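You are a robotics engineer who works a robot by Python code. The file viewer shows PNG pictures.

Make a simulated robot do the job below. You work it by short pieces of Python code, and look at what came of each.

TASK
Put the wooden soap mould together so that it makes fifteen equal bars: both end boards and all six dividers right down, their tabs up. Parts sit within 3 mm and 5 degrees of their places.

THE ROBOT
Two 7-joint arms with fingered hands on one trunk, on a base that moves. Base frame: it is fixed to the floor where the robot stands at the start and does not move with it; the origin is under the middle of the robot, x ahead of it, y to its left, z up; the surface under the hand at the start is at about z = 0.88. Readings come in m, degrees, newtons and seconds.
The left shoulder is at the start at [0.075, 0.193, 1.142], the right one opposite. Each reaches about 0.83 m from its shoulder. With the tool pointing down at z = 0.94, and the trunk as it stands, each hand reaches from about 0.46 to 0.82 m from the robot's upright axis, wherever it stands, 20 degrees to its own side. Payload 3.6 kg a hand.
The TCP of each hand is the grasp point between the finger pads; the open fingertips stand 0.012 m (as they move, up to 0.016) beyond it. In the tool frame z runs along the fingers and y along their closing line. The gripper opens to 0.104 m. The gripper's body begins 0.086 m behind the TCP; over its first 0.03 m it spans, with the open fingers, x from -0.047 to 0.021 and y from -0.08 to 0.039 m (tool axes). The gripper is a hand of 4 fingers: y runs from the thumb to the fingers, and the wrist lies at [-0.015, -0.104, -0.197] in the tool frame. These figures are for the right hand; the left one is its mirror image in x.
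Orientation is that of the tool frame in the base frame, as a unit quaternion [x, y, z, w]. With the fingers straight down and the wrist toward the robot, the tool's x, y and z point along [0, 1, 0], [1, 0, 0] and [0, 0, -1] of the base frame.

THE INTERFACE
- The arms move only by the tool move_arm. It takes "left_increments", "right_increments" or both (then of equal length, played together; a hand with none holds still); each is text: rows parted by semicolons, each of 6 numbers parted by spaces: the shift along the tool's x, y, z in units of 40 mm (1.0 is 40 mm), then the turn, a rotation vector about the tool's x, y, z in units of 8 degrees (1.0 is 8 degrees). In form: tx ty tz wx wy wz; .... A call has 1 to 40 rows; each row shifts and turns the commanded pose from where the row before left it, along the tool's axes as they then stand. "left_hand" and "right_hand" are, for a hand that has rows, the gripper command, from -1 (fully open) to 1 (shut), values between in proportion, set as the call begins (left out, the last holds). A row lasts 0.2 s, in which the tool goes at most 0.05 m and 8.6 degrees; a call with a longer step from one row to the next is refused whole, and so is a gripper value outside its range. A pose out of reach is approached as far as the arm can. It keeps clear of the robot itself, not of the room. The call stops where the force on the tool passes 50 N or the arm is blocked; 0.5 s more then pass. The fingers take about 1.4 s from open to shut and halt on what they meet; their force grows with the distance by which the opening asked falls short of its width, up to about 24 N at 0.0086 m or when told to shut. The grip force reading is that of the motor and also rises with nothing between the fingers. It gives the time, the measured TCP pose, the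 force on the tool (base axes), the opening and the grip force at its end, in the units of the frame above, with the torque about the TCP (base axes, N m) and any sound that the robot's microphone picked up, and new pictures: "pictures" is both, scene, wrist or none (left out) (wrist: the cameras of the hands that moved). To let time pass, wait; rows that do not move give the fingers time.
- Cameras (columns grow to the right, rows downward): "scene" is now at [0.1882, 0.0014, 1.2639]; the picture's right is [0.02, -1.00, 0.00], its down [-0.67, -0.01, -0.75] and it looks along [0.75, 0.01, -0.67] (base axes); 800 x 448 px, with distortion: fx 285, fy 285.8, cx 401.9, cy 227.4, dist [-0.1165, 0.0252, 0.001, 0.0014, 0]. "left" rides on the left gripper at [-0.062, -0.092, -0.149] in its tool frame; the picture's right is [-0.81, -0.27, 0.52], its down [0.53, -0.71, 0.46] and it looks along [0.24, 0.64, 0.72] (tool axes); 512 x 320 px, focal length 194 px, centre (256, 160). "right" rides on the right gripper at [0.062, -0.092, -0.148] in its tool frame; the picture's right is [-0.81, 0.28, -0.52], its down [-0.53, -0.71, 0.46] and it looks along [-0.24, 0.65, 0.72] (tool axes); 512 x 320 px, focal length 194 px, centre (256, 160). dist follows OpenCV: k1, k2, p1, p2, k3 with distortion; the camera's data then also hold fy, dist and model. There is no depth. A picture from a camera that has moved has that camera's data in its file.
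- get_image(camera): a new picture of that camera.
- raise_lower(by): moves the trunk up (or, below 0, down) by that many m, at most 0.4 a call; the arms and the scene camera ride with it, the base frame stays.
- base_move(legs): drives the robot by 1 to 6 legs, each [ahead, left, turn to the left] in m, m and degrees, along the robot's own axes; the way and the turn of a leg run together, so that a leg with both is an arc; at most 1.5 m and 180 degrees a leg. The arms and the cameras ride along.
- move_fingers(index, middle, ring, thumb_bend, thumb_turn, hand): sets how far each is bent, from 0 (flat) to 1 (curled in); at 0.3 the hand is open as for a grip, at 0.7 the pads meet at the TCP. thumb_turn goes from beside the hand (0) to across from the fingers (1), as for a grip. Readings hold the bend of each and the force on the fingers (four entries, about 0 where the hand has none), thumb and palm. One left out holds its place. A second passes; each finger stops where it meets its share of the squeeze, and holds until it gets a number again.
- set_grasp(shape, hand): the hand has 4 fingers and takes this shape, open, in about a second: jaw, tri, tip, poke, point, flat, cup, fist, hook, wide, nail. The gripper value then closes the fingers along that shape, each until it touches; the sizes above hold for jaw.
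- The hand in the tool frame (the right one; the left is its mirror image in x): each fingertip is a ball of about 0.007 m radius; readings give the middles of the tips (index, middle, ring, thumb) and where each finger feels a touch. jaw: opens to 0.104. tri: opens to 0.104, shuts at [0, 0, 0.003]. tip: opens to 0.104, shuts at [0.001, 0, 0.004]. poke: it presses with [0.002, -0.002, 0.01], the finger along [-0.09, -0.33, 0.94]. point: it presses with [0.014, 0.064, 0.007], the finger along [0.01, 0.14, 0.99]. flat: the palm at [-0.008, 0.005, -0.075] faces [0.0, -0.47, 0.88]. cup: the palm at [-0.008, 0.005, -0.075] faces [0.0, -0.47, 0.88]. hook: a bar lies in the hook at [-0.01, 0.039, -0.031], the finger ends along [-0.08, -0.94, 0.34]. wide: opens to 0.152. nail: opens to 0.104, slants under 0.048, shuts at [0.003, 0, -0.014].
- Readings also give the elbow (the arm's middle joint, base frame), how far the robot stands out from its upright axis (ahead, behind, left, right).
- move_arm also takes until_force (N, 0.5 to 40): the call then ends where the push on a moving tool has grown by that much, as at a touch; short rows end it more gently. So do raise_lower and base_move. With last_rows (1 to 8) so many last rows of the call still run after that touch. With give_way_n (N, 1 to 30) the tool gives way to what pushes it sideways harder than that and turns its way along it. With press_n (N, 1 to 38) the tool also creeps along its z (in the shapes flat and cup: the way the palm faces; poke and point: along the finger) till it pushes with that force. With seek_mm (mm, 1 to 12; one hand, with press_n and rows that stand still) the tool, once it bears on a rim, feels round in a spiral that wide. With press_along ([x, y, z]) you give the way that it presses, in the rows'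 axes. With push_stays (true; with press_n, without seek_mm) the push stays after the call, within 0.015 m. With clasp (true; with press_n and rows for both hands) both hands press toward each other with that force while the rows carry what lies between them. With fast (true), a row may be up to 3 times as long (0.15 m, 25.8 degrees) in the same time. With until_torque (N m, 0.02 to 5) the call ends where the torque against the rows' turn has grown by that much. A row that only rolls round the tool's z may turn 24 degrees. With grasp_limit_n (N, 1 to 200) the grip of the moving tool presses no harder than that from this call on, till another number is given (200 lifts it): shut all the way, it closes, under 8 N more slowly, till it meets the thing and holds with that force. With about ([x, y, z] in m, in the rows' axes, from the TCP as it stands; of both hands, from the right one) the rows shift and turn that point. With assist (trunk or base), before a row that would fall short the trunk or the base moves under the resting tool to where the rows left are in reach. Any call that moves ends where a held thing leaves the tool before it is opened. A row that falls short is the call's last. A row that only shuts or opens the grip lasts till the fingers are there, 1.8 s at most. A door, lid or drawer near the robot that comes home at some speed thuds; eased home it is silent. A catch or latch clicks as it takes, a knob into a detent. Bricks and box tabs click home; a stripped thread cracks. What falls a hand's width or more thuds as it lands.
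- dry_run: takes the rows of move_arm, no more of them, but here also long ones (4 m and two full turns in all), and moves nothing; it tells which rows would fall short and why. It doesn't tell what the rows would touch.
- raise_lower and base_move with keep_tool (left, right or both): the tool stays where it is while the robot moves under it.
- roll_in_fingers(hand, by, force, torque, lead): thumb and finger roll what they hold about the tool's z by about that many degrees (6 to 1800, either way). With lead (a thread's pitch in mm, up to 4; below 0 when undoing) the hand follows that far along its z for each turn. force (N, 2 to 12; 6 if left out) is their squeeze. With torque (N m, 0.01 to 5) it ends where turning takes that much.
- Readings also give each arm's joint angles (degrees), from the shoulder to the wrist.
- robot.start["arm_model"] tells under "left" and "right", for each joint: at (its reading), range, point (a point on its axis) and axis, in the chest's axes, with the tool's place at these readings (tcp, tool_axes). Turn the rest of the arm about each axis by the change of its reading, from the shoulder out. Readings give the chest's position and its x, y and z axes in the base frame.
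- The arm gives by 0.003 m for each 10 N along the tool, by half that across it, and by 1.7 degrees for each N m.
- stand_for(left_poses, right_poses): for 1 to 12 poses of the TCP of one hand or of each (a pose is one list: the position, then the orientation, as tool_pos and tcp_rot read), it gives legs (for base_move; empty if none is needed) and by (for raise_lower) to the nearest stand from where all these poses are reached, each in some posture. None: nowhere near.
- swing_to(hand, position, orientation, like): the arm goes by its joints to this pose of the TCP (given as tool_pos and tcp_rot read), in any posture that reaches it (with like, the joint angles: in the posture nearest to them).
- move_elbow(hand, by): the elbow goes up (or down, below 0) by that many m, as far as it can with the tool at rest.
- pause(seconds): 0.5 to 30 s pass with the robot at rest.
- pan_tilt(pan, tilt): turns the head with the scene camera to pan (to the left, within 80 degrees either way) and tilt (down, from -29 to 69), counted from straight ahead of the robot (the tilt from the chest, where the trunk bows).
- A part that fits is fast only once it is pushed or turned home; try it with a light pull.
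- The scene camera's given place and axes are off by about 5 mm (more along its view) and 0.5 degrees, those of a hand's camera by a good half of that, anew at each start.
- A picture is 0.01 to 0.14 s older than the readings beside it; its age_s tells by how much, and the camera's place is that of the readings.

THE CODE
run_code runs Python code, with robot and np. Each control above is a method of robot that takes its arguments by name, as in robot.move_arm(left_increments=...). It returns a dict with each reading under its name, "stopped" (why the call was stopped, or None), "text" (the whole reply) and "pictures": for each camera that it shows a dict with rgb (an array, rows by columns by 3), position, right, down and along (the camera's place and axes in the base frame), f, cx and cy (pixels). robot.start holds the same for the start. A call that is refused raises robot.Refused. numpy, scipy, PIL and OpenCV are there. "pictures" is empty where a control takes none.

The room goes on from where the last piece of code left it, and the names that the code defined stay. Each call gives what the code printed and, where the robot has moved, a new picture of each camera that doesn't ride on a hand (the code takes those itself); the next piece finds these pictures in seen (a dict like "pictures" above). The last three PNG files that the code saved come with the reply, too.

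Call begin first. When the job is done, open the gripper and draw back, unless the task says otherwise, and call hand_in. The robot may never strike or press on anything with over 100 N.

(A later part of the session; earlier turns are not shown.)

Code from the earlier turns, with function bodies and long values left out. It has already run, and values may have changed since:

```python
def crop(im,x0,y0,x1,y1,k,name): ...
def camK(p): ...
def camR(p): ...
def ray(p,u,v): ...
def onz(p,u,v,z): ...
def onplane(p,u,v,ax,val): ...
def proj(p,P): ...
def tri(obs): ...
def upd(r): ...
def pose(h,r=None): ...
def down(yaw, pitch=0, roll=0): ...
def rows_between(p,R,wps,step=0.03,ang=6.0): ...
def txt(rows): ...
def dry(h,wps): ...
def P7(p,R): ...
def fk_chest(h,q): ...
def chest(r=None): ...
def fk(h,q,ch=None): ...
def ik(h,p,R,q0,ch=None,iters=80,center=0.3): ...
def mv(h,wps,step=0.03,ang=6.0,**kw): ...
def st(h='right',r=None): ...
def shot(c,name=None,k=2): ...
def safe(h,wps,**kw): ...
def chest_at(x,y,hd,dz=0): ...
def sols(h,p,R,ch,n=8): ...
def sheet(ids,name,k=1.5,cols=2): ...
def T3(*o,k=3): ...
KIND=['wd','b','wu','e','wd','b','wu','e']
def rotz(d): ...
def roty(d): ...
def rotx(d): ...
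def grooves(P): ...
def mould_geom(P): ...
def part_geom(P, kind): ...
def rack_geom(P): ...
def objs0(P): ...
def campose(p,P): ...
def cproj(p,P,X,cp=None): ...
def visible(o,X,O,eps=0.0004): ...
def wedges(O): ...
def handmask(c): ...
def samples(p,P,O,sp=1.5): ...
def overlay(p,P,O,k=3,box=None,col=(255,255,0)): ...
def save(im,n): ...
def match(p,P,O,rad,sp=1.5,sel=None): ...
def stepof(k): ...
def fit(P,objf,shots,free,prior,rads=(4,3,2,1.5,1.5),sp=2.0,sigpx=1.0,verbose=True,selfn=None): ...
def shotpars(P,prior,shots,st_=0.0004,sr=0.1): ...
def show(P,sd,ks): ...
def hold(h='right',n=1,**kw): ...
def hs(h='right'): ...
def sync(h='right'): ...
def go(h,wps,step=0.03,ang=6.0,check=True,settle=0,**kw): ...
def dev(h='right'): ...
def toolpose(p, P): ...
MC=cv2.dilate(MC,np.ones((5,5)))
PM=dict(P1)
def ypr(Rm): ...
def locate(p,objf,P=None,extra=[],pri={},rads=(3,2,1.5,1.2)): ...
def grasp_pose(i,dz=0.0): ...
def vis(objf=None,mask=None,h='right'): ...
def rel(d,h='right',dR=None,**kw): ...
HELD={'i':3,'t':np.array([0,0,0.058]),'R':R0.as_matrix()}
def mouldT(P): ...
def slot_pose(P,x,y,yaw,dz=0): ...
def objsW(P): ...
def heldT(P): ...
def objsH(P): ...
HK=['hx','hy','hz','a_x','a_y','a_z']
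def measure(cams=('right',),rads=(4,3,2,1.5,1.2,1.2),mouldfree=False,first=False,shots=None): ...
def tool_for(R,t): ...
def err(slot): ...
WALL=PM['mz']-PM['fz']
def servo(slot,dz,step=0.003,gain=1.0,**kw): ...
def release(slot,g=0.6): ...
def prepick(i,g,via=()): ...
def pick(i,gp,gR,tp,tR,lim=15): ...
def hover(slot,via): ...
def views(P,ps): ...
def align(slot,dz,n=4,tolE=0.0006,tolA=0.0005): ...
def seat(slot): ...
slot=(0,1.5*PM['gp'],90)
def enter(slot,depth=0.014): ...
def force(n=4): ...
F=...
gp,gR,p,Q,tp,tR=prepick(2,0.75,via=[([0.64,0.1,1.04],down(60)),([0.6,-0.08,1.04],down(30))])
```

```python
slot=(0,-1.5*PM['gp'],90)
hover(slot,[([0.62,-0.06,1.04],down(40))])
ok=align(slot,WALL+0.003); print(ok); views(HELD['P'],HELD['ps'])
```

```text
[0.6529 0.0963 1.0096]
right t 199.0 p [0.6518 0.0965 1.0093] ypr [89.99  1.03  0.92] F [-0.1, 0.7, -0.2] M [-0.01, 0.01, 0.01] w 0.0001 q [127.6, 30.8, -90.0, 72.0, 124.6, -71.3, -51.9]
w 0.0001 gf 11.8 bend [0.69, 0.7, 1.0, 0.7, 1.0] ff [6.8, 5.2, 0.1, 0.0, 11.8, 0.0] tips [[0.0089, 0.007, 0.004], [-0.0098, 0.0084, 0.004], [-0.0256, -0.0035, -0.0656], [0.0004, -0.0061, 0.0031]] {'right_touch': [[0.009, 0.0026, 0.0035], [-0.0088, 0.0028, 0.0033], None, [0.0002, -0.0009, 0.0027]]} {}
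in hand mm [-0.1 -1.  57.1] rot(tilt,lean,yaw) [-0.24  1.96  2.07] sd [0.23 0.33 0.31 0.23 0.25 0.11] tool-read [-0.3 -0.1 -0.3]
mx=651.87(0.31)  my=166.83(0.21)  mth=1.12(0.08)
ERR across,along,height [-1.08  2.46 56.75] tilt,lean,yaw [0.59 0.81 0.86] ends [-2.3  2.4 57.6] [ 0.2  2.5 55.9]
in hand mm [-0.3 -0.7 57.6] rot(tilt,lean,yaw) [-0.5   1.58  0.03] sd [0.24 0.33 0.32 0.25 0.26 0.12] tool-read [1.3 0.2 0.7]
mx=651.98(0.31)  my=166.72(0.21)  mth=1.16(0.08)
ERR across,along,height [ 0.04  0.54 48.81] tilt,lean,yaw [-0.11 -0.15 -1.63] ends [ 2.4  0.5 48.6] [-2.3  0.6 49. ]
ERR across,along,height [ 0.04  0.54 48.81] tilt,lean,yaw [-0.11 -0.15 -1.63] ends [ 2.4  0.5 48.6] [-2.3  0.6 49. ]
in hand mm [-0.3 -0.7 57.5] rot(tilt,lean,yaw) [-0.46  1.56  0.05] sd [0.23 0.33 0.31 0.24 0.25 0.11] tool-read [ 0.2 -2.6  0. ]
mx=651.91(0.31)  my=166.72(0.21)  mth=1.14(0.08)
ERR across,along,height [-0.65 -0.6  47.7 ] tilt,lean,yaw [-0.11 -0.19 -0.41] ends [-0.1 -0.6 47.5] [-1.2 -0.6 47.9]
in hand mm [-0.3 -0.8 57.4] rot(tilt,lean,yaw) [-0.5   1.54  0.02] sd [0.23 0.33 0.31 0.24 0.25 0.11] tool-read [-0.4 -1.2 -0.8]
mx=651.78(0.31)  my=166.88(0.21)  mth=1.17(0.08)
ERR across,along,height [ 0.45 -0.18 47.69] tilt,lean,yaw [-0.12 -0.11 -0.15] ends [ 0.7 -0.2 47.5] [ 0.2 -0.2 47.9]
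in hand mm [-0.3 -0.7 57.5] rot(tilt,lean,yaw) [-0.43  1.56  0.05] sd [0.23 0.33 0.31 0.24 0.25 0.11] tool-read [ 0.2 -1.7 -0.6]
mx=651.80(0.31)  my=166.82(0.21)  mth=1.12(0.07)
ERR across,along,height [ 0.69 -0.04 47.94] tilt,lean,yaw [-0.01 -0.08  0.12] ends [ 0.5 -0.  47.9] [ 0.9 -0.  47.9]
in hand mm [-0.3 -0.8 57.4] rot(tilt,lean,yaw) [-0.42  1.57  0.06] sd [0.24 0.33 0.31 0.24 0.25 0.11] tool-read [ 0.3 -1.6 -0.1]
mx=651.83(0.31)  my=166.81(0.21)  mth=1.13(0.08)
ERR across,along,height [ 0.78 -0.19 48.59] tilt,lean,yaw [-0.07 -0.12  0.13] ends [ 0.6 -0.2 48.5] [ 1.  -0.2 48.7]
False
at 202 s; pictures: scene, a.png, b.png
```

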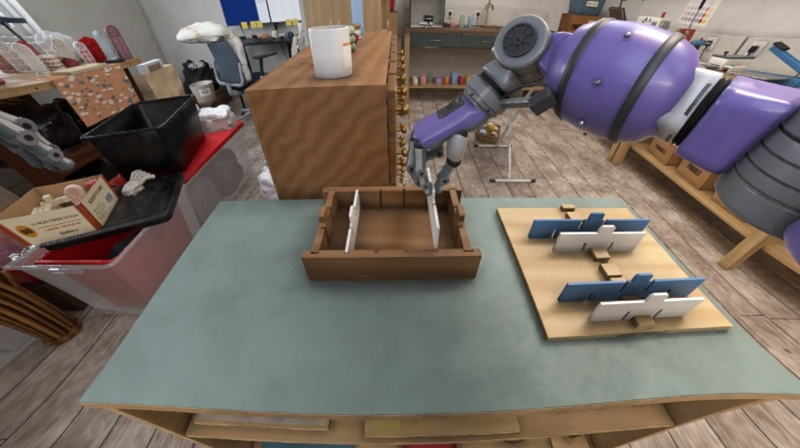

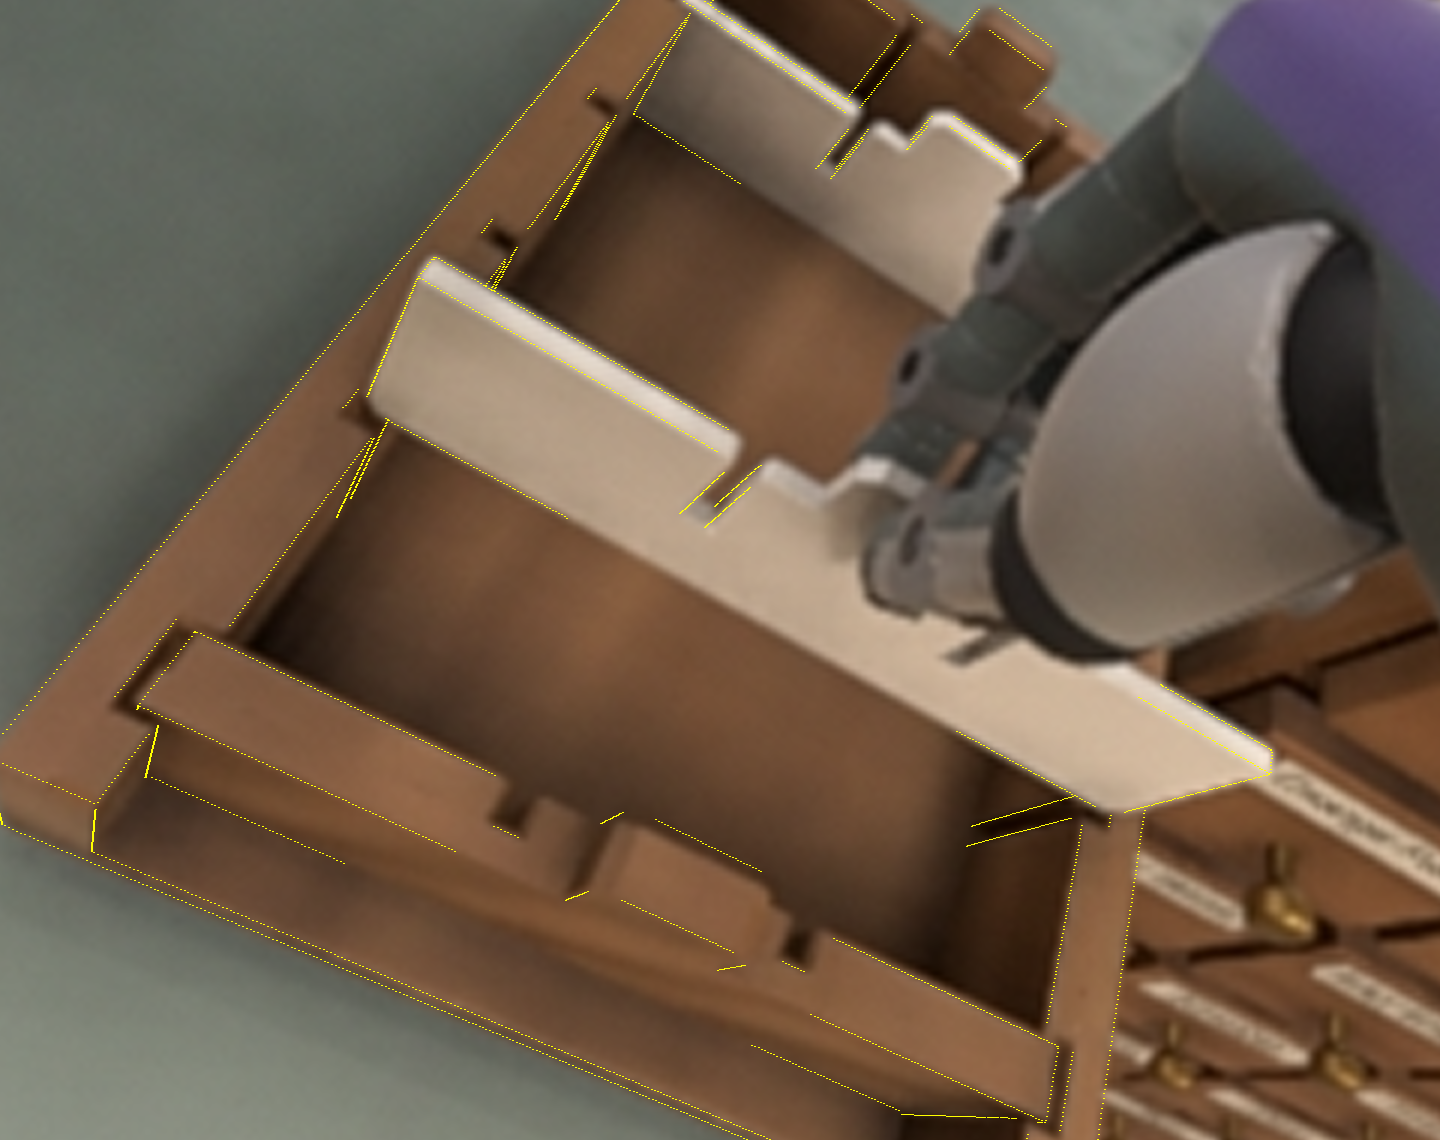

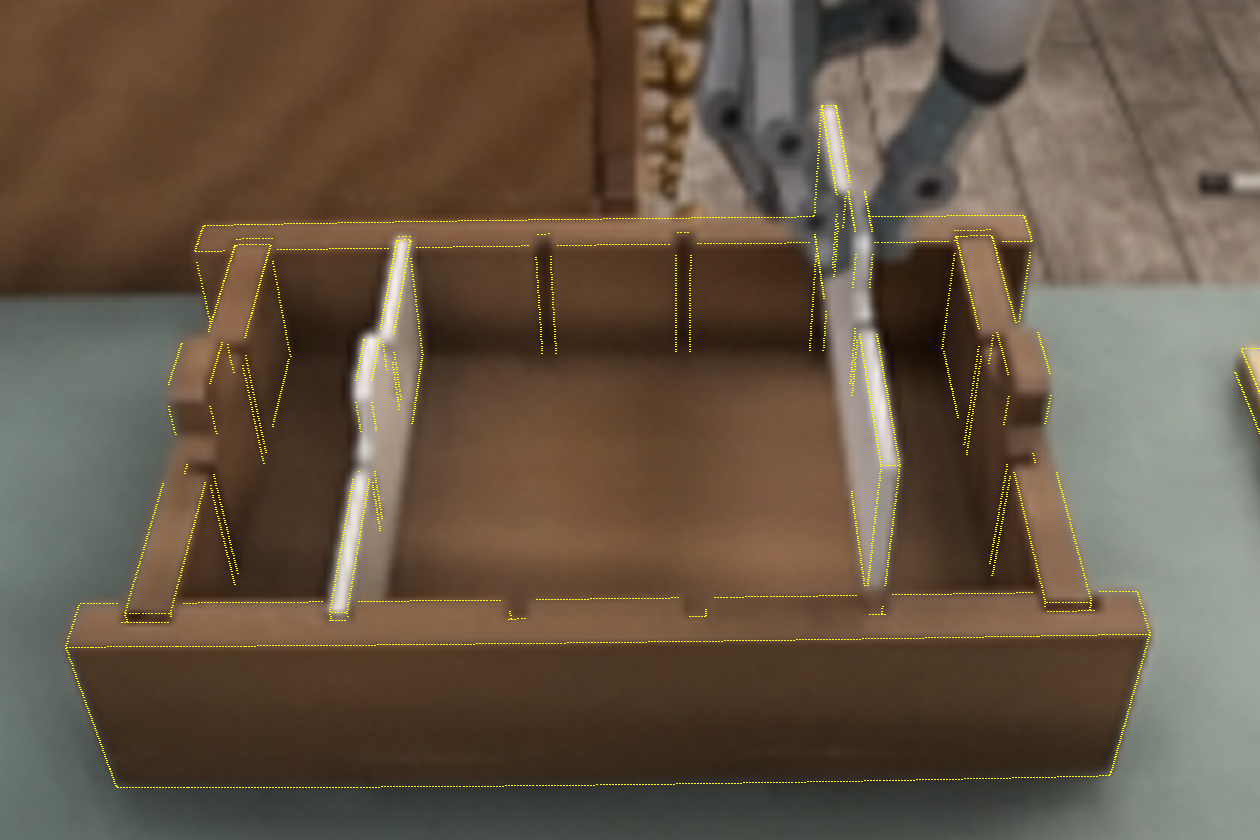

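```python
def unload(th=1.2):
    F=force()
    d=np.where(np.abs(F[:2])>th,np.clip(F[:2]*0.00018,-0.0007,0.0007),0)
    if np.any(d): rel([d[0],d[1],0]); force()
if enter(slot):
    unload(); e,a=seat(slot)
```

```text
right t 204.1 p [0.6534 0.0977 0.9885] ypr [91.14  0.36  1.49] F [0.2, -0.6, 0.2] M [-0.02, -0.03, -0.02] w 0.0001 q [124.8, 31.0, -89.3, 72.1, 123.5, -70.1, -54.3]
in hand mm [-0.5 -0.9 57.2] rot(tilt,lean,yaw) [-0.94  1.68  0.09] sd [0.23 0.33 0.31 0.25 0.26 0.12] tool-read [-0.6 -0.9  0.5]
mx=651.90(0.31)  my=166.68(0.21)  mth=1.14(0.07)
ERR across,along,height [ 0.15  0.23 36.71] tilt,lean,yaw [-0.7  -0.12  0.1 ] ends [ 0.   0.2 35.7] [ 0.3  0.2 37.7]
F [0.2, -0.5, 0.3] M [0.0, 0.03, 0.01]
ERR across,along,height [ 0.15  0.23 36.71] tilt,lean,yaw [-0.7  -0.12  0.1 ] ends [ 0.   0.2 35.7] [ 0.3  0.2 37.7]
right t 207.5 p [0.6529 0.0981 0.9554] ypr [91.03  0.47  1.49] F [-0.2, -0.7, -0.1] M [0.03, -0.01, -0.02] w 0.0001 q [121.0, 31.3, -89.8, 72.8, 121.8, -67.2, -55.9]
STOPPED stopped in row 6 (right hand): the force on the tool changed by as much as was asked; the commanded pose now lies on the row's line, as far along as the tool got
right t 209.2 p [0.6528 0.0972 0.9531] ypr [91.03  0.47  1.49] F [0.9, -0.7, 1.2] M [-0.02, 0.01, -0.02] w 0.0001 q [120.7, 31.3, -89.7, 72.8, 121.6, -67.2, -55.9]
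w 0.0001 gf 13.0 bend [0.69, 0.7, 1.0, 0.7, 1.0] ff [6.5, 5.2, 0.0, 0.0, 11.7, 0.0] tips [[0.009, 0.0073, 0.0044], [-0.0096, 0.0078, 0.0028], [-0.0256, -0.0035, -0.0656], [0.0, -0.0061, 0.004]] {'right_touch': [[0.0095, 0.0033, 0.0041], [-0.0098, 0.0033, 0.003], None, [0.0002, -0.0016, 0.0034]]} {}
in hand mm [-0.6 -0.7 57.7] rot(tilt,lean,yaw) [-0.52  1.96 -0.02] sd [0.24 0.36 0.32 0.29 0.29 0.16] tool-read [-0.1 -0.5 -0.1]
mx=652.01(0.31)  my=166.79(0.21)  mth=1.13(0.08)
ERR across,along,height [-0.03  0.59  0.23] tilt,lean,yaw [-0.09  0.26  0.06] ends [-0.1  0.6  0.1] [0.1 0.6 0.4]
at 209 s; pictures: scene, a.png, b.png
```

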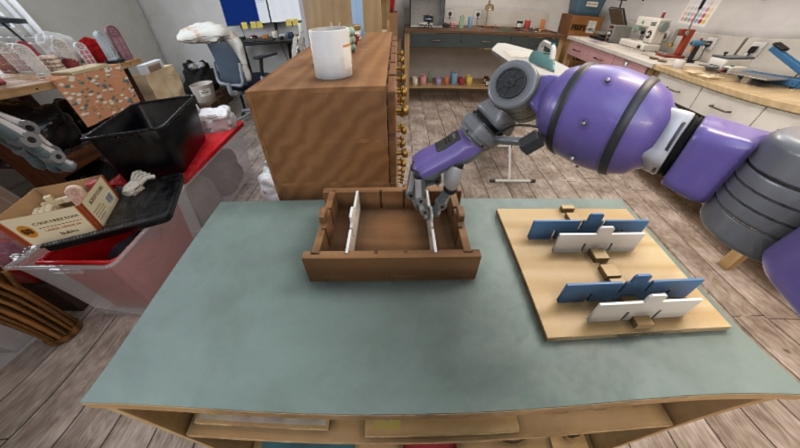

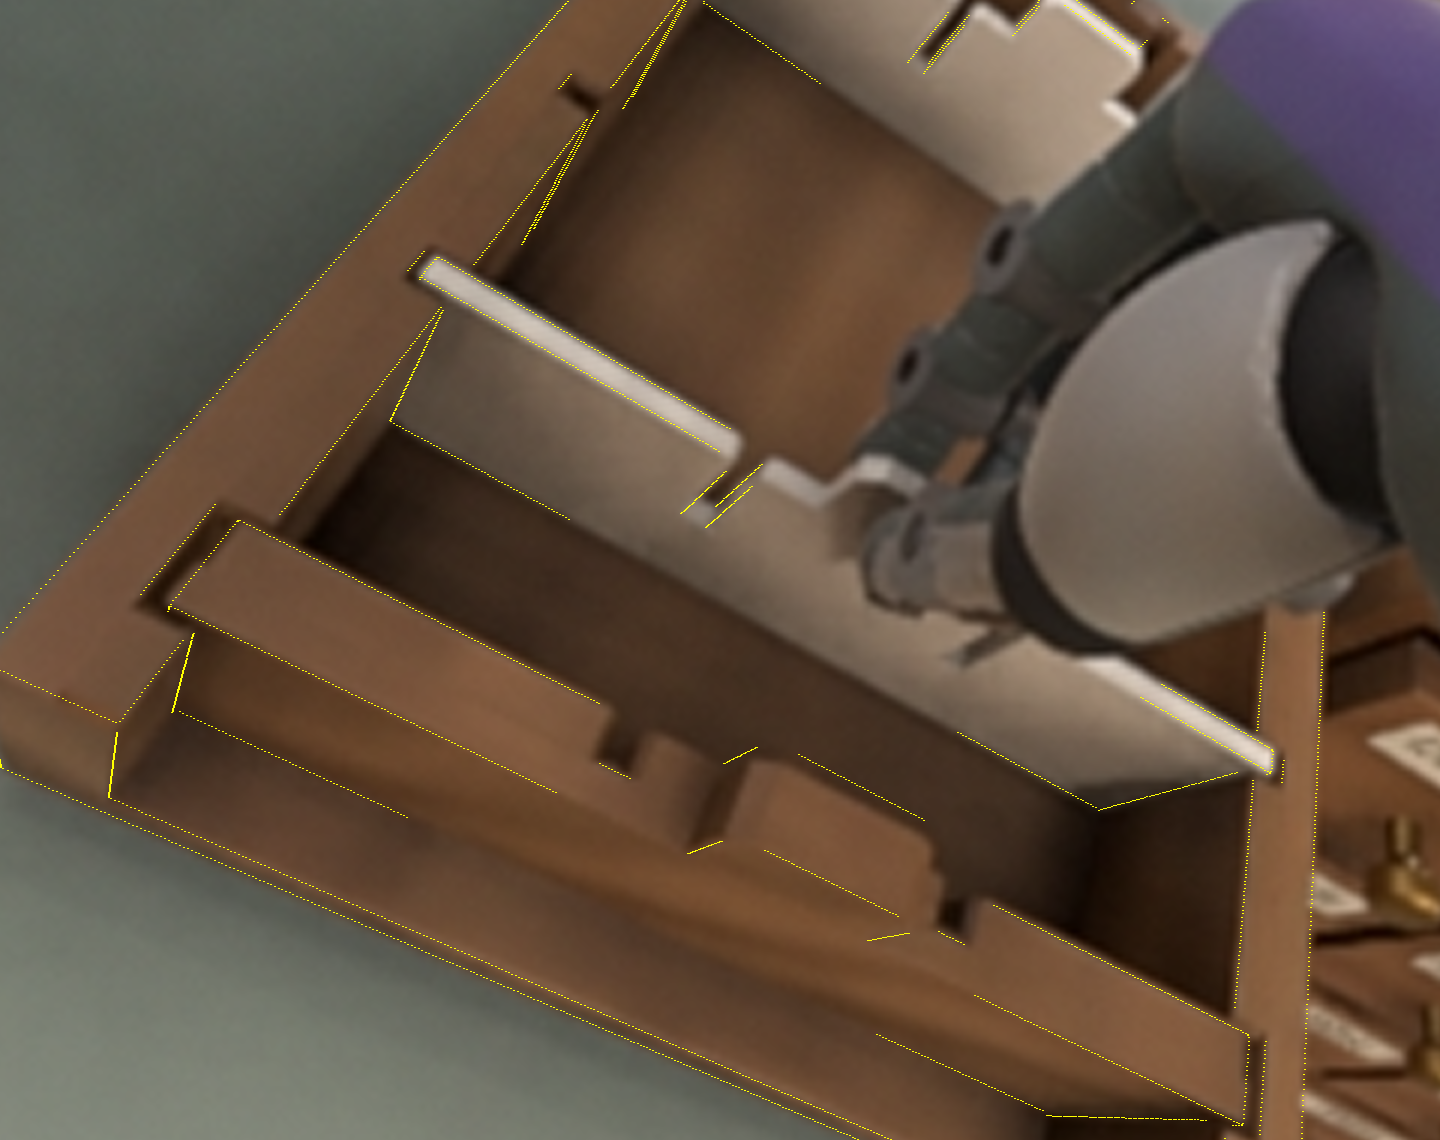

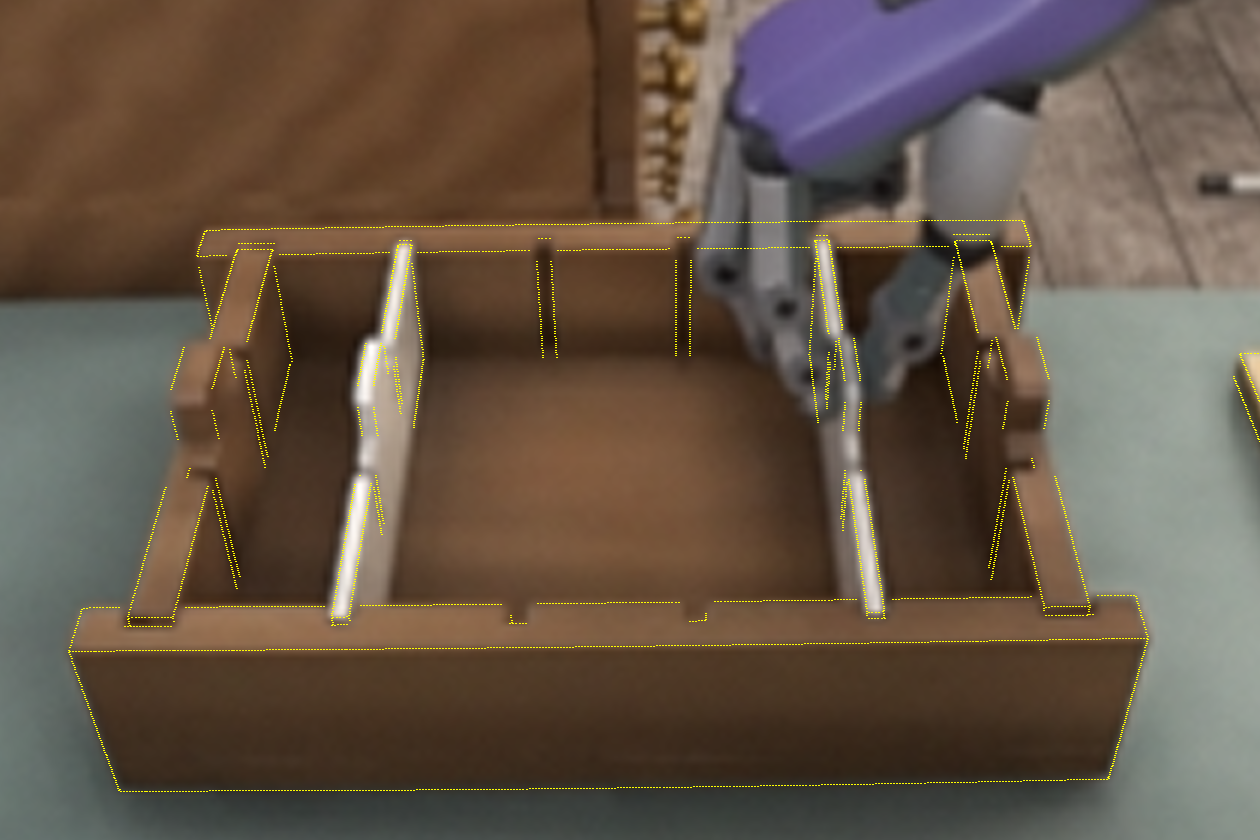

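```python
release(slot,0.74)
gp,gR,p,Q,tp,tR=prepick(5,0.75,via=[([0.65,-0.06,1.04],down(40))])
if pick(5,gp,gR,tp,tR,lim=12):
    P,ps=measure(('right','scene'))
    save(overlay(ps[0],P,objsH(P),k=5,box=(90,100,350,310)),'a.png')
```

```text
w 0.0133 gf 0.1 bend [0.64, 0.65, 0.96, 0.65, 1.0] ff [0.0, 0.0, 0.0, 0.1, 0.0, 0.1] tips [[0.0095, 0.014, 0.004], [-0.0092, 0.0136, 0.004], [-0.0254, -0.0071, -0.0562], [0.0001, -0.0152, 0.0028]] {} {}
vis [ 0.6485 -0.2052  0.9832] [ 0.8096  0.117  -0.1096] read [ 0.6477 -0.2057  0.9821]
target [ 0.6491 -0.2052  0.9504]
vis [ 0.6487 -0.2048  0.9692] [ 0.7475  0.1799 -0.0778] read [ 0.6485 -0.2048  0.9685]
w 0.0133 gf 0.1 bend [0.64, 0.65, 0.95, 0.65, 1.0] ff [0.1, 0.0, 0.1, 0.1, 0.0, 0.1] tips [[0.0095, 0.014, 0.004], [-0.0092, 0.0136, 0.004], [-0.0243, -0.0063, -0.0548], [0.0001, -0.0152, 0.0028]] {} {}
w 0.0133 gf 0.0 bend [0.64, 0.65, 0.95, 0.65, 1.0] ff [0.0, 0.0, 0.0, 0.0, 0.0, 0.0] tips [[0.0095, 0.014, 0.004], [-0.0092, 0.0136, 0.004], [-0.0243, -0.0063, -0.0548], [0.0001, -0.0152, 0.0028]] {} {}
vis [ 0.6486 -0.2053  0.9505] [0.8115 0.1682 0.0529] read [ 0.6485 -0.204   0.9508]
right t 224.0 p [ 0.6486 -0.204   0.9507] ypr [ 0.81  0.16 -0.  ] F [-0.3, 0.0, -0.8] M [-0.02, 0.01, -0.01] w 0.0 q [135.3, 71.6, -107.2, 100.4, 74.5, -54.3, 33.9]
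w 0.0 gf 12.3 bend [0.7, 0.7, 1.0, 0.7, 1.0] ff [5.8, 5.4, 0.0, 0.1, 10.9, 0.0] tips [[0.0087, 0.0061, 0.0043], [-0.008, 0.0075, 0.0038], [-0.0247, -0.0061, -0.0633], [-0.0003, -0.0076, 0.0033]] {'right_touch': [[0.0089, 0.0012, 0.0038], [-0.0078, 0.0019, 0.0037], None, [0.0003, -0.0029, 0.0036]]} {}
right t 227.2 p [ 0.6491 -0.2064  1.0301] ypr [ 0.81  0.16 -0.  ] F [-0.3, 0.2, -0.1] M [-0.01, -0.01, -0.02] w 0.0001 q [140.4, 70.5, -100.6, 98.1, 80.7, -64.9, 29.3]
w 0.0001 gf 11.9 bend [0.7, 0.7, 1.0, 0.7, 1.0] ff [5.8, 5.4, 0.0, 0.0, 11.2, 0.1] tips [[0.0087, 0.0061, 0.0043], [-0.008, 0.0075, 0.0038], [-0.0259, -0.0049, -0.0658], [-0.0003, -0.0076, 0.0033]] {'right_touch': [[0.009, 0.0003, 0.003], [-0.0079, 0.0019, 0.0026], None, [-0.0002, -0.0033, 0.0034]]} {}
in hand mm [-0.7 -0.8 56.5] rot(tilt,lean,yaw) [-0.37  1.54  1.45] sd [0.34 0.25 0.4  0.21 0.44 0.13] tool-read [-0.4  1.  -0.3]
at 227 s; pictures: scene, a.png
```

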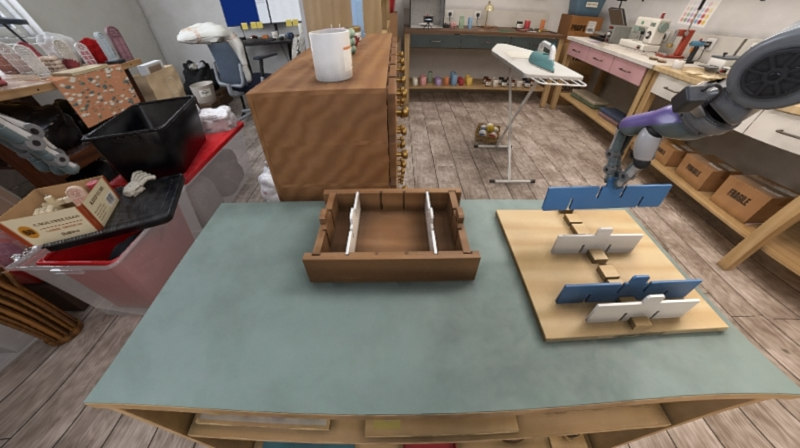

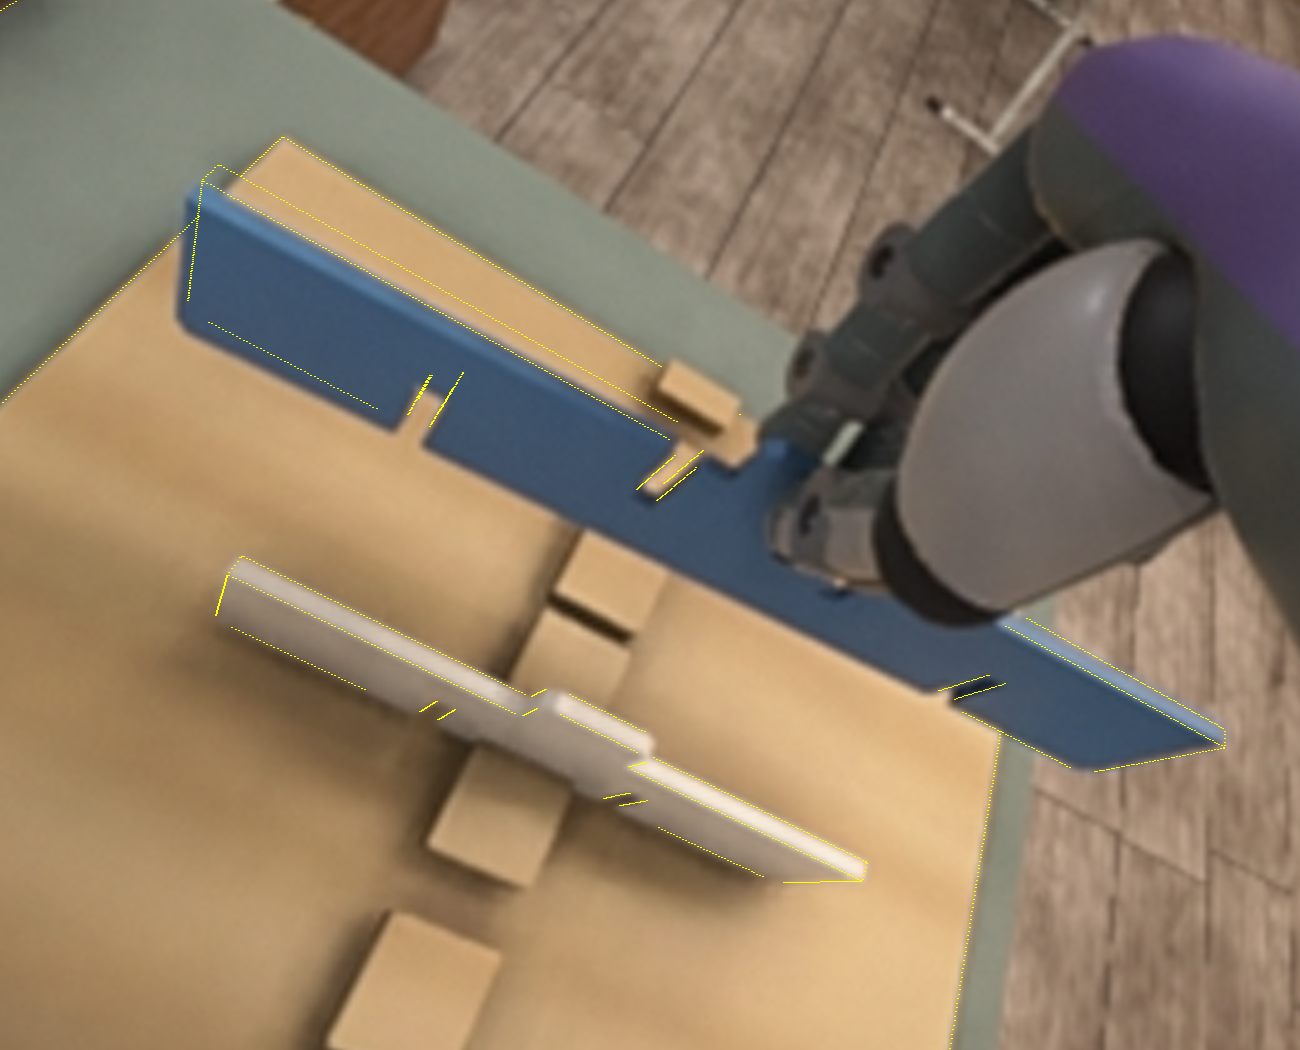

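```python
def coarse(p,yaws=np.arange(-6,6.1,1.5),leans=(-3,0,3)):
    p['mask']=MC; P=dict(PM); shotpars(P,{},[p]); 
    tp,tR=toolpose(p,P); HELD['R0']=tR@HELD['R']; HELD['t0']=tp+tR@HELD['t']
    oh=lambda P:[('held',*heldT(P),*part_geom(P,KIND[HELD['i']]))]
    res=[]
    for yw in yaws:
        for ln in leans:
            Q=dict(P); Q.update({k:0.0 for k in HK}); Q['a_z']=yw; Q['a_y']=ln
            pr={k:(Q[k],0.001 if k[0]=='h' else 3.0) for k in HK}
            Q,_=fit(Q,oh,[p],HK,pr,rads=(3,2,1.5),sp=2.5,verbose=False)
            O=oh(Q); n=len(samples(p,Q,O,2.0)[0]); ei,tt,q,nr,w=match(p,Q,O,1.2,2.0); W=wedges(O)
            r=((cproj(p,Q,W[ei,0]+(W[ei,1]-W[ei,0])*tt[:,None])-q)*nr).sum(1)
            res.append(((w*np.exp(-(r/0.6)**2)).sum()/n,Q))
    res.sort(key=lambda x:-x[0]); Q=res[0][1]; R,t=heldT(Q)
    HELD['R']=tR.T@R; HELD['t']=tR.T@(t-tp); print('coarse',np.round([x[0] for x in res[:4]],2),np.round([Q[k] for k in HK[3:]],1))
coarse(ps[0]); P,ps=measure(shots=ps,rads=(2,1.5,1.2,1.2))
save(overlay(ps[0],P,objsH(P),k=5,box=(90,100,350,310)),'a.png')
```

```text
coarse [0.75 0.75 0.75 0.46] [-0.6 -0.   0.9]
in hand mm [-1.  -2.5 56.9] rot(tilt,lean,yaw) [-0.88  1.39  2.38] sd [0.26 0.22 0.28 0.16 0.28 0.1 ] tool-read [-0.5  0.9 -0.2]
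at 227 s; pictures: a.png
```

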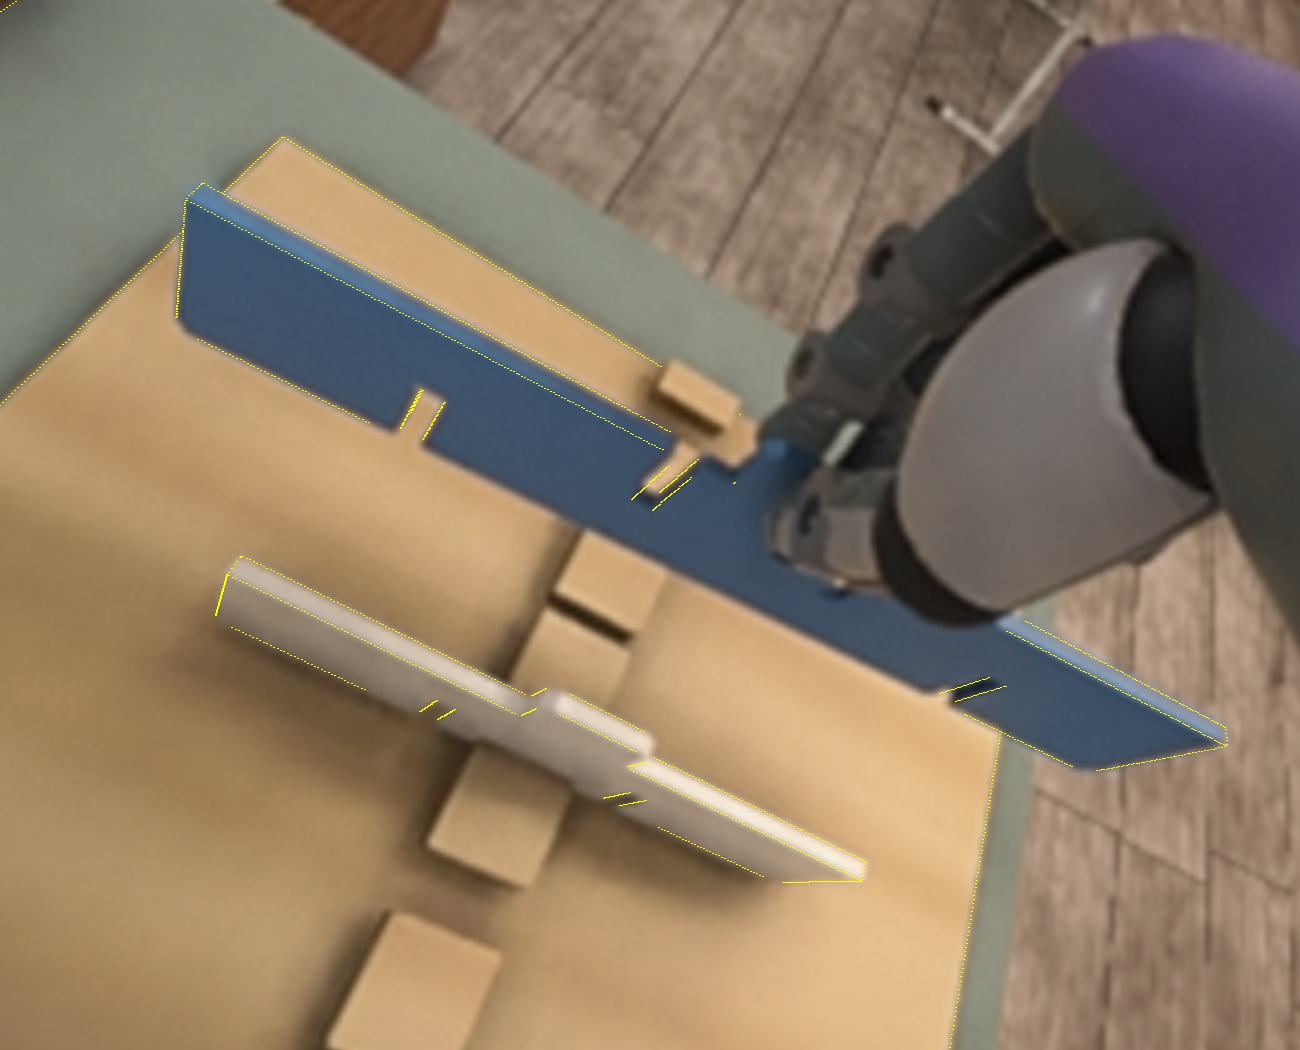

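```python
def meas2():
    ps=[shot('right'),shot('scene')]; coarse(ps[0],yaws=np.arange(-4.5,4.6,1.5))
    return measure(shots=ps,rads=(2.5,2,1.5,1.2,1.2),mouldfree=True)
def hover2(slot,via):
    tp,tR=tool_for(*slot_pose(PM,*slot,dz=WALL+0.025)); print(tp)
    go('right',list(via)+[([tp[0],tp[1],1.04],tR)],step=0.02,ang=5)
    go('right',[(tp,tR)],step=0.008); st(); hs()
    P,ps=meas2(); err(slot)
    servo(slot,WALL+0.012,gain=0.9)
    P,ps=meas2(); err(slot)
    servo(slot,WALL+0.004,gain=0.8)
    P,ps=meas2(); err(slot)
    views(P,ps)
def views(P,ps):
    save(overlay(ps[0],P,objsH(P),k=5,box=(80,90,360,310)),'a.png')
    save(overlay(ps[1],P,objsH(P),k=6,box=(290,150,500,290)),'b.png')
slot=(PM['sp'],0,0)
hover2(slot,[])
```

```text
[0.6796 0.167  1.0223]
right t 232.4 p [0.6773 0.168  1.0226] ypr [-0.79 -1.47  1.29] F [0.0, 0.2, -0.1] M [-0.01, 0.01, -0.04] w 0.0001 q [139.4, 17.8, -101.9, 91.2, 70.6, -72.9, 79.5]
w 0.0001 gf 12.2 bend [0.7, 0.7, 1.0, 0.7, 1.0] ff [5.9, 4.9, 0.0, 0.1, 10.7, 0.1] tips [[0.0096, 0.0044, 0.0049], [-0.008, 0.0075, 0.0038], [-0.0251, -0.0041, -0.066], [-0.0003, -0.0076, 0.0033]] {'right_touch': [[0.0089, -0.0001, 0.0044], [-0.0073, 0.0022, 0.0036], None, [0.0004, -0.0024, 0.0027]]} {}
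coarse [0.66 0.66 0.66 0.66] [1.3 0.2 1.8]
in hand mm [ 0.3 -2.6 57.4] rot(tilt,lean,yaw) [0.54 1.77 4.17] sd [0.37 0.26 0.31 0.17 0.29 0.12] tool-read [-0.5 -0.5 -0.6]
mx=651.54(0.29)  my=166.30(0.19)  mth=1.13(0.07)
ERR across,along,height [-2.92  2.31 69.5 ] tilt,lean,yaw [1.75 0.29 2.25] ends [-7.5  2.2 73.1] [ 1.7  2.5 65.9]
coarse [0.64 0.64 0.64 0.64] [-0.1  0.  -0.6]
in hand mm [ 0.7 -2.7 57.3] rot(tilt,lean,yaw) [0.44 1.87 3.54] sd [0.37 0.26 0.31 0.17 0.3  0.13] tool-read [ 0.2  0.2 -0.3]
mx=651.64(0.29)  my=166.44(0.19)  mth=1.05(0.07)
ERR across,along,height [ 0.62  0.53 57.75] tilt,lean,yaw [ 0.02 -0.05 -0.44] ends [ 1.5  0.5 57.8] [-0.3  0.5 57.7]
coarse [0.68 0.68 0.68 0.68] [-0.  0.  0.]
in hand mm [ 0.7 -2.6 57.6] rot(tilt,lean,yaw) [0.3  1.99 3.48] sd [0.37 0.26 0.31 0.17 0.3  0.13] tool-read [0.6 0.3 0.1]
mx=651.63(0.29)  my=166.25(0.20)  mth=1.13(0.07)
ERR across,along,height [ 0.82  0.23 49.06] tilt,lean,yaw [-0.02  0.18 -0.56] ends [ 2.   0.2 49. ] [-0.3  0.2 49.1]
at 235 s; pictures: scene, a.png, b.png
```

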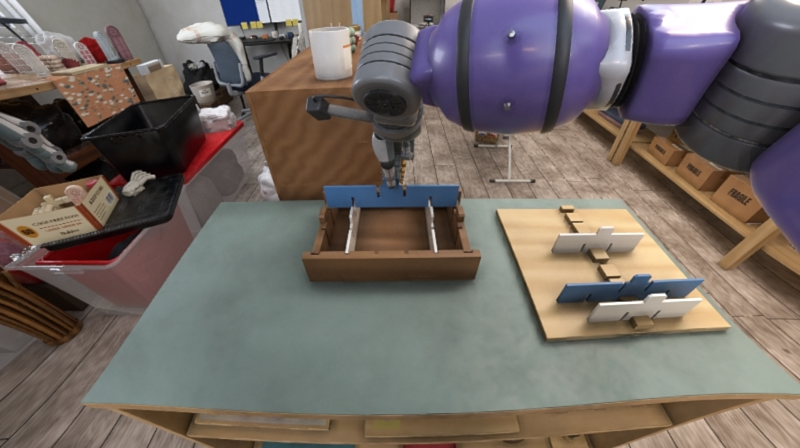

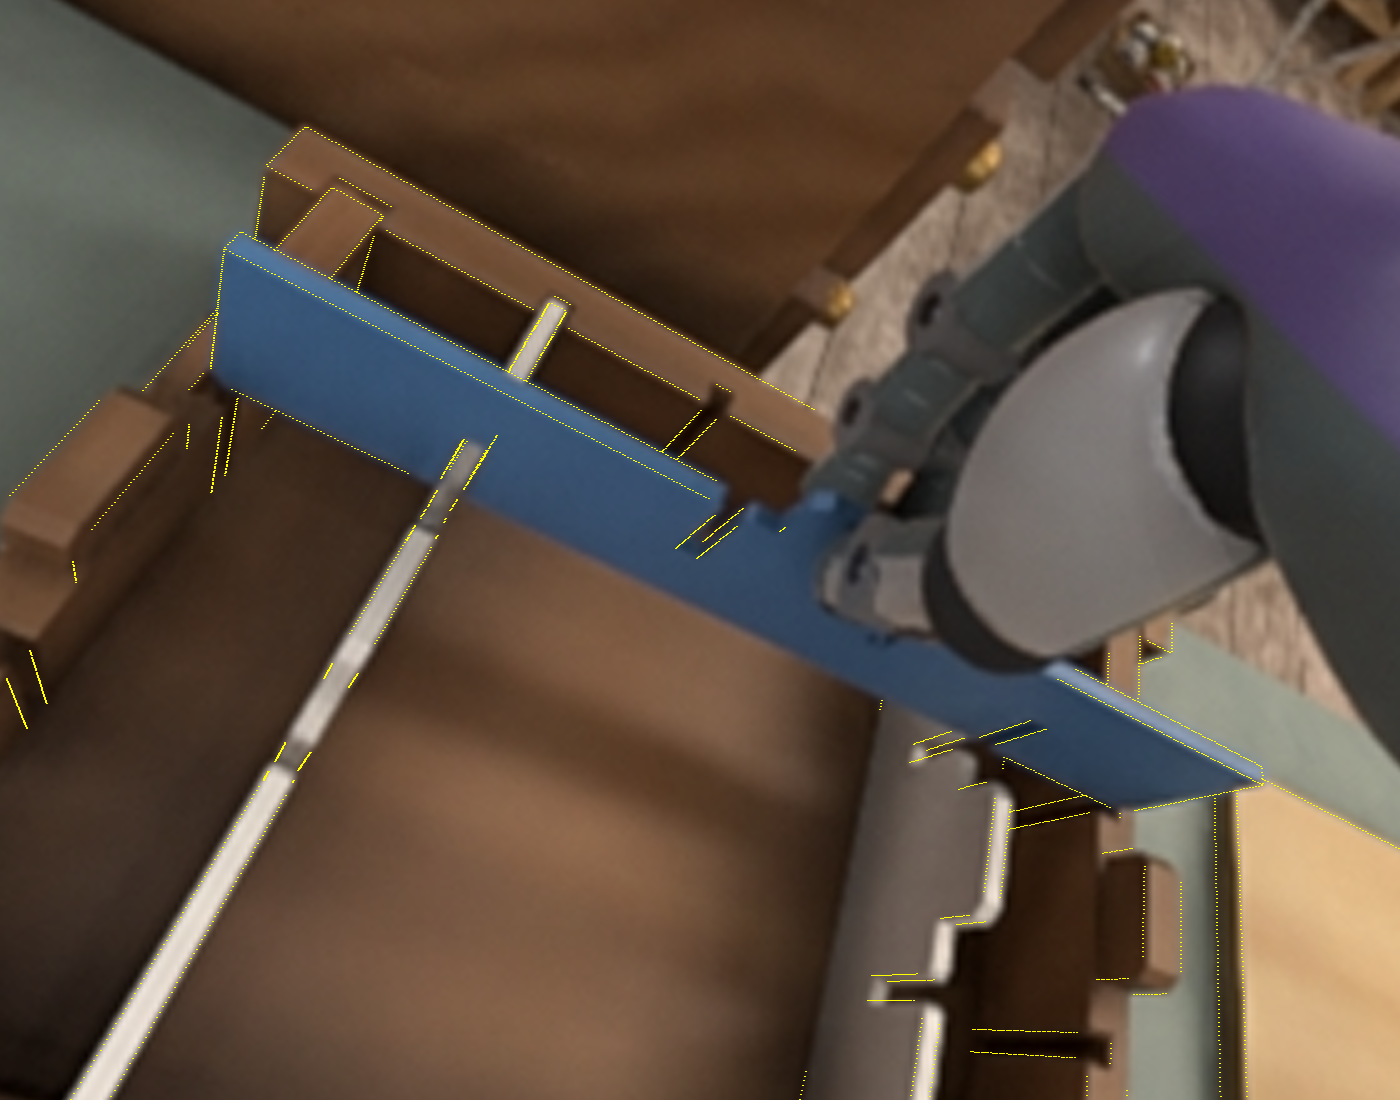

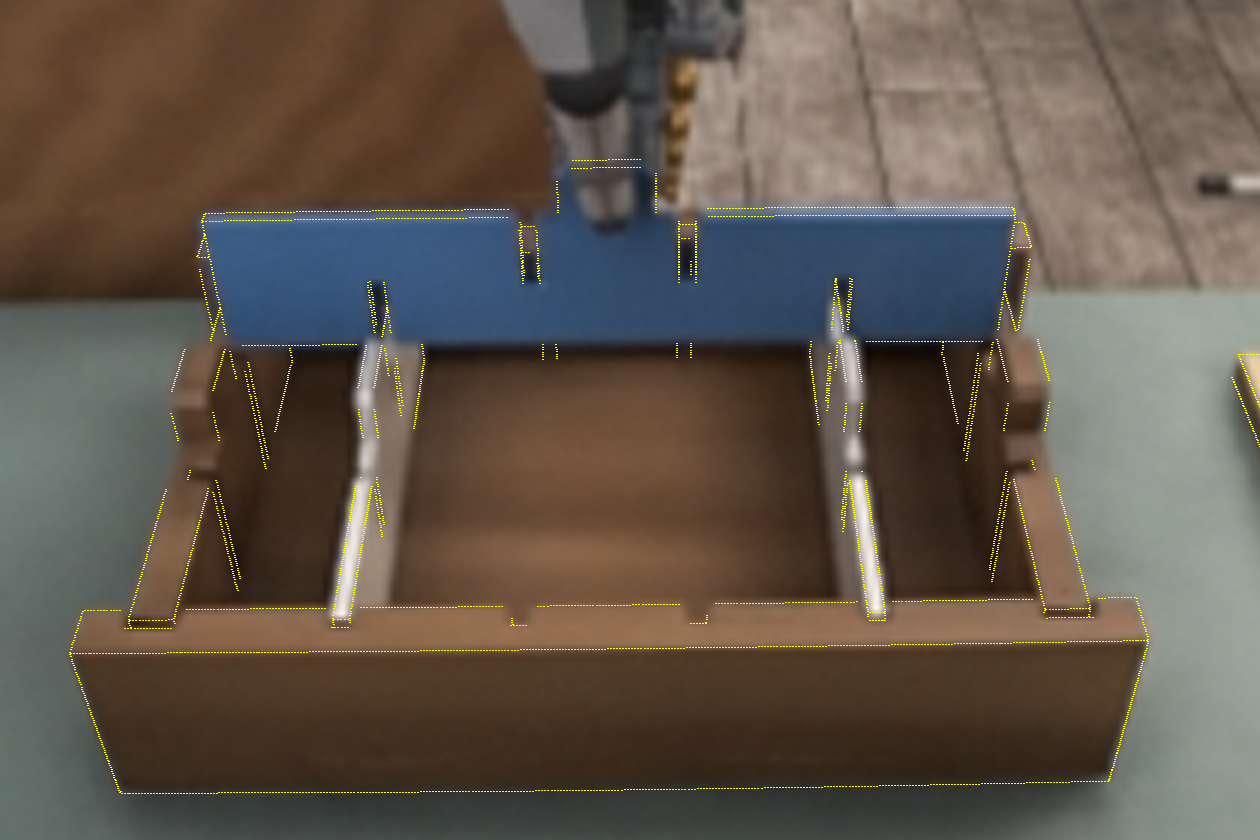

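```python
ok=align(slot,WALL+0.003,n=4,tolE=0.0007); print(ok)
if ok:
    print(enter(slot)); unload()
```

```text
ERR across,along,height [ 0.82  0.23 49.06] tilt,lean,yaw [-0.02  0.18 -0.56] ends [ 2.   0.2 49. ] [-0.3  0.2 49.1]
in hand mm [ 0.6 -2.5 57.7] rot(tilt,lean,yaw) [0.22 1.96 3.45] sd [0.38 0.27 0.33 0.18 0.3  0.13] tool-read [-0.2 -0.   2. ]
mx=651.75(0.30)  my=166.54(0.20)  mth=1.18(0.07)
ERR across,along,height [-0.73  0.22 49.05] tilt,lean,yaw [-0.05 -0.12 -0.09] ends [-0.6  0.2 48.9] [-0.9  0.2 49.2]
in hand mm [ 0.7 -2.6 57.5] rot(tilt,lean,yaw) [0.37 1.94 3.51] sd [0.37 0.27 0.32 0.18 0.3  0.13] tool-read [-0.5  1.5 -0. ]
mx=651.74(0.29)  my=166.27(0.20)  mth=1.11(0.07)
ERR across,along,height [-0.15  0.15 47.71] tilt,lean,yaw [0.07 0.19 0.01] ends [-0.2  0.1 47.8] [-0.1  0.1 47.6]
True
right t 237.9 p [0.68   0.1671 0.9851] ypr [-2.44 -1.93 -0.53] F [0.5, 2.0, 0.8] M [0.01, 0.03, 0.0] w 0.0001 q [136.1, 16.5, -104.1, 91.4, 65.9, -72.9, 83.4]
in hand mm [-1.3 -2.7 57.2] rot(tilt,lean,yaw) [-1.99  2.04  3.38] sd [0.37 0.27 0.31 0.19 0.34 0.14] tool-read [-0.4 -0.5  1. ]
mx=651.34(0.29)  my=166.11(0.20)  mth=1.13(0.07)
ERR across,along,height [ 0.53 -1.66 33.69] tilt,lean,yaw [-2.38 -0.05 -0.14] ends [ 0.8 -1.8 28.8] [ 0.2 -1.6 38.5]
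True
F [-0.4, 3.2, 0.9] M [-0.03, -0.03, -0.04]
F [-0.3, 0.9, 0.2] M [-0.03, -0.01, -0.02]
at 240 s; pictures: scene, a.png, b.png
```

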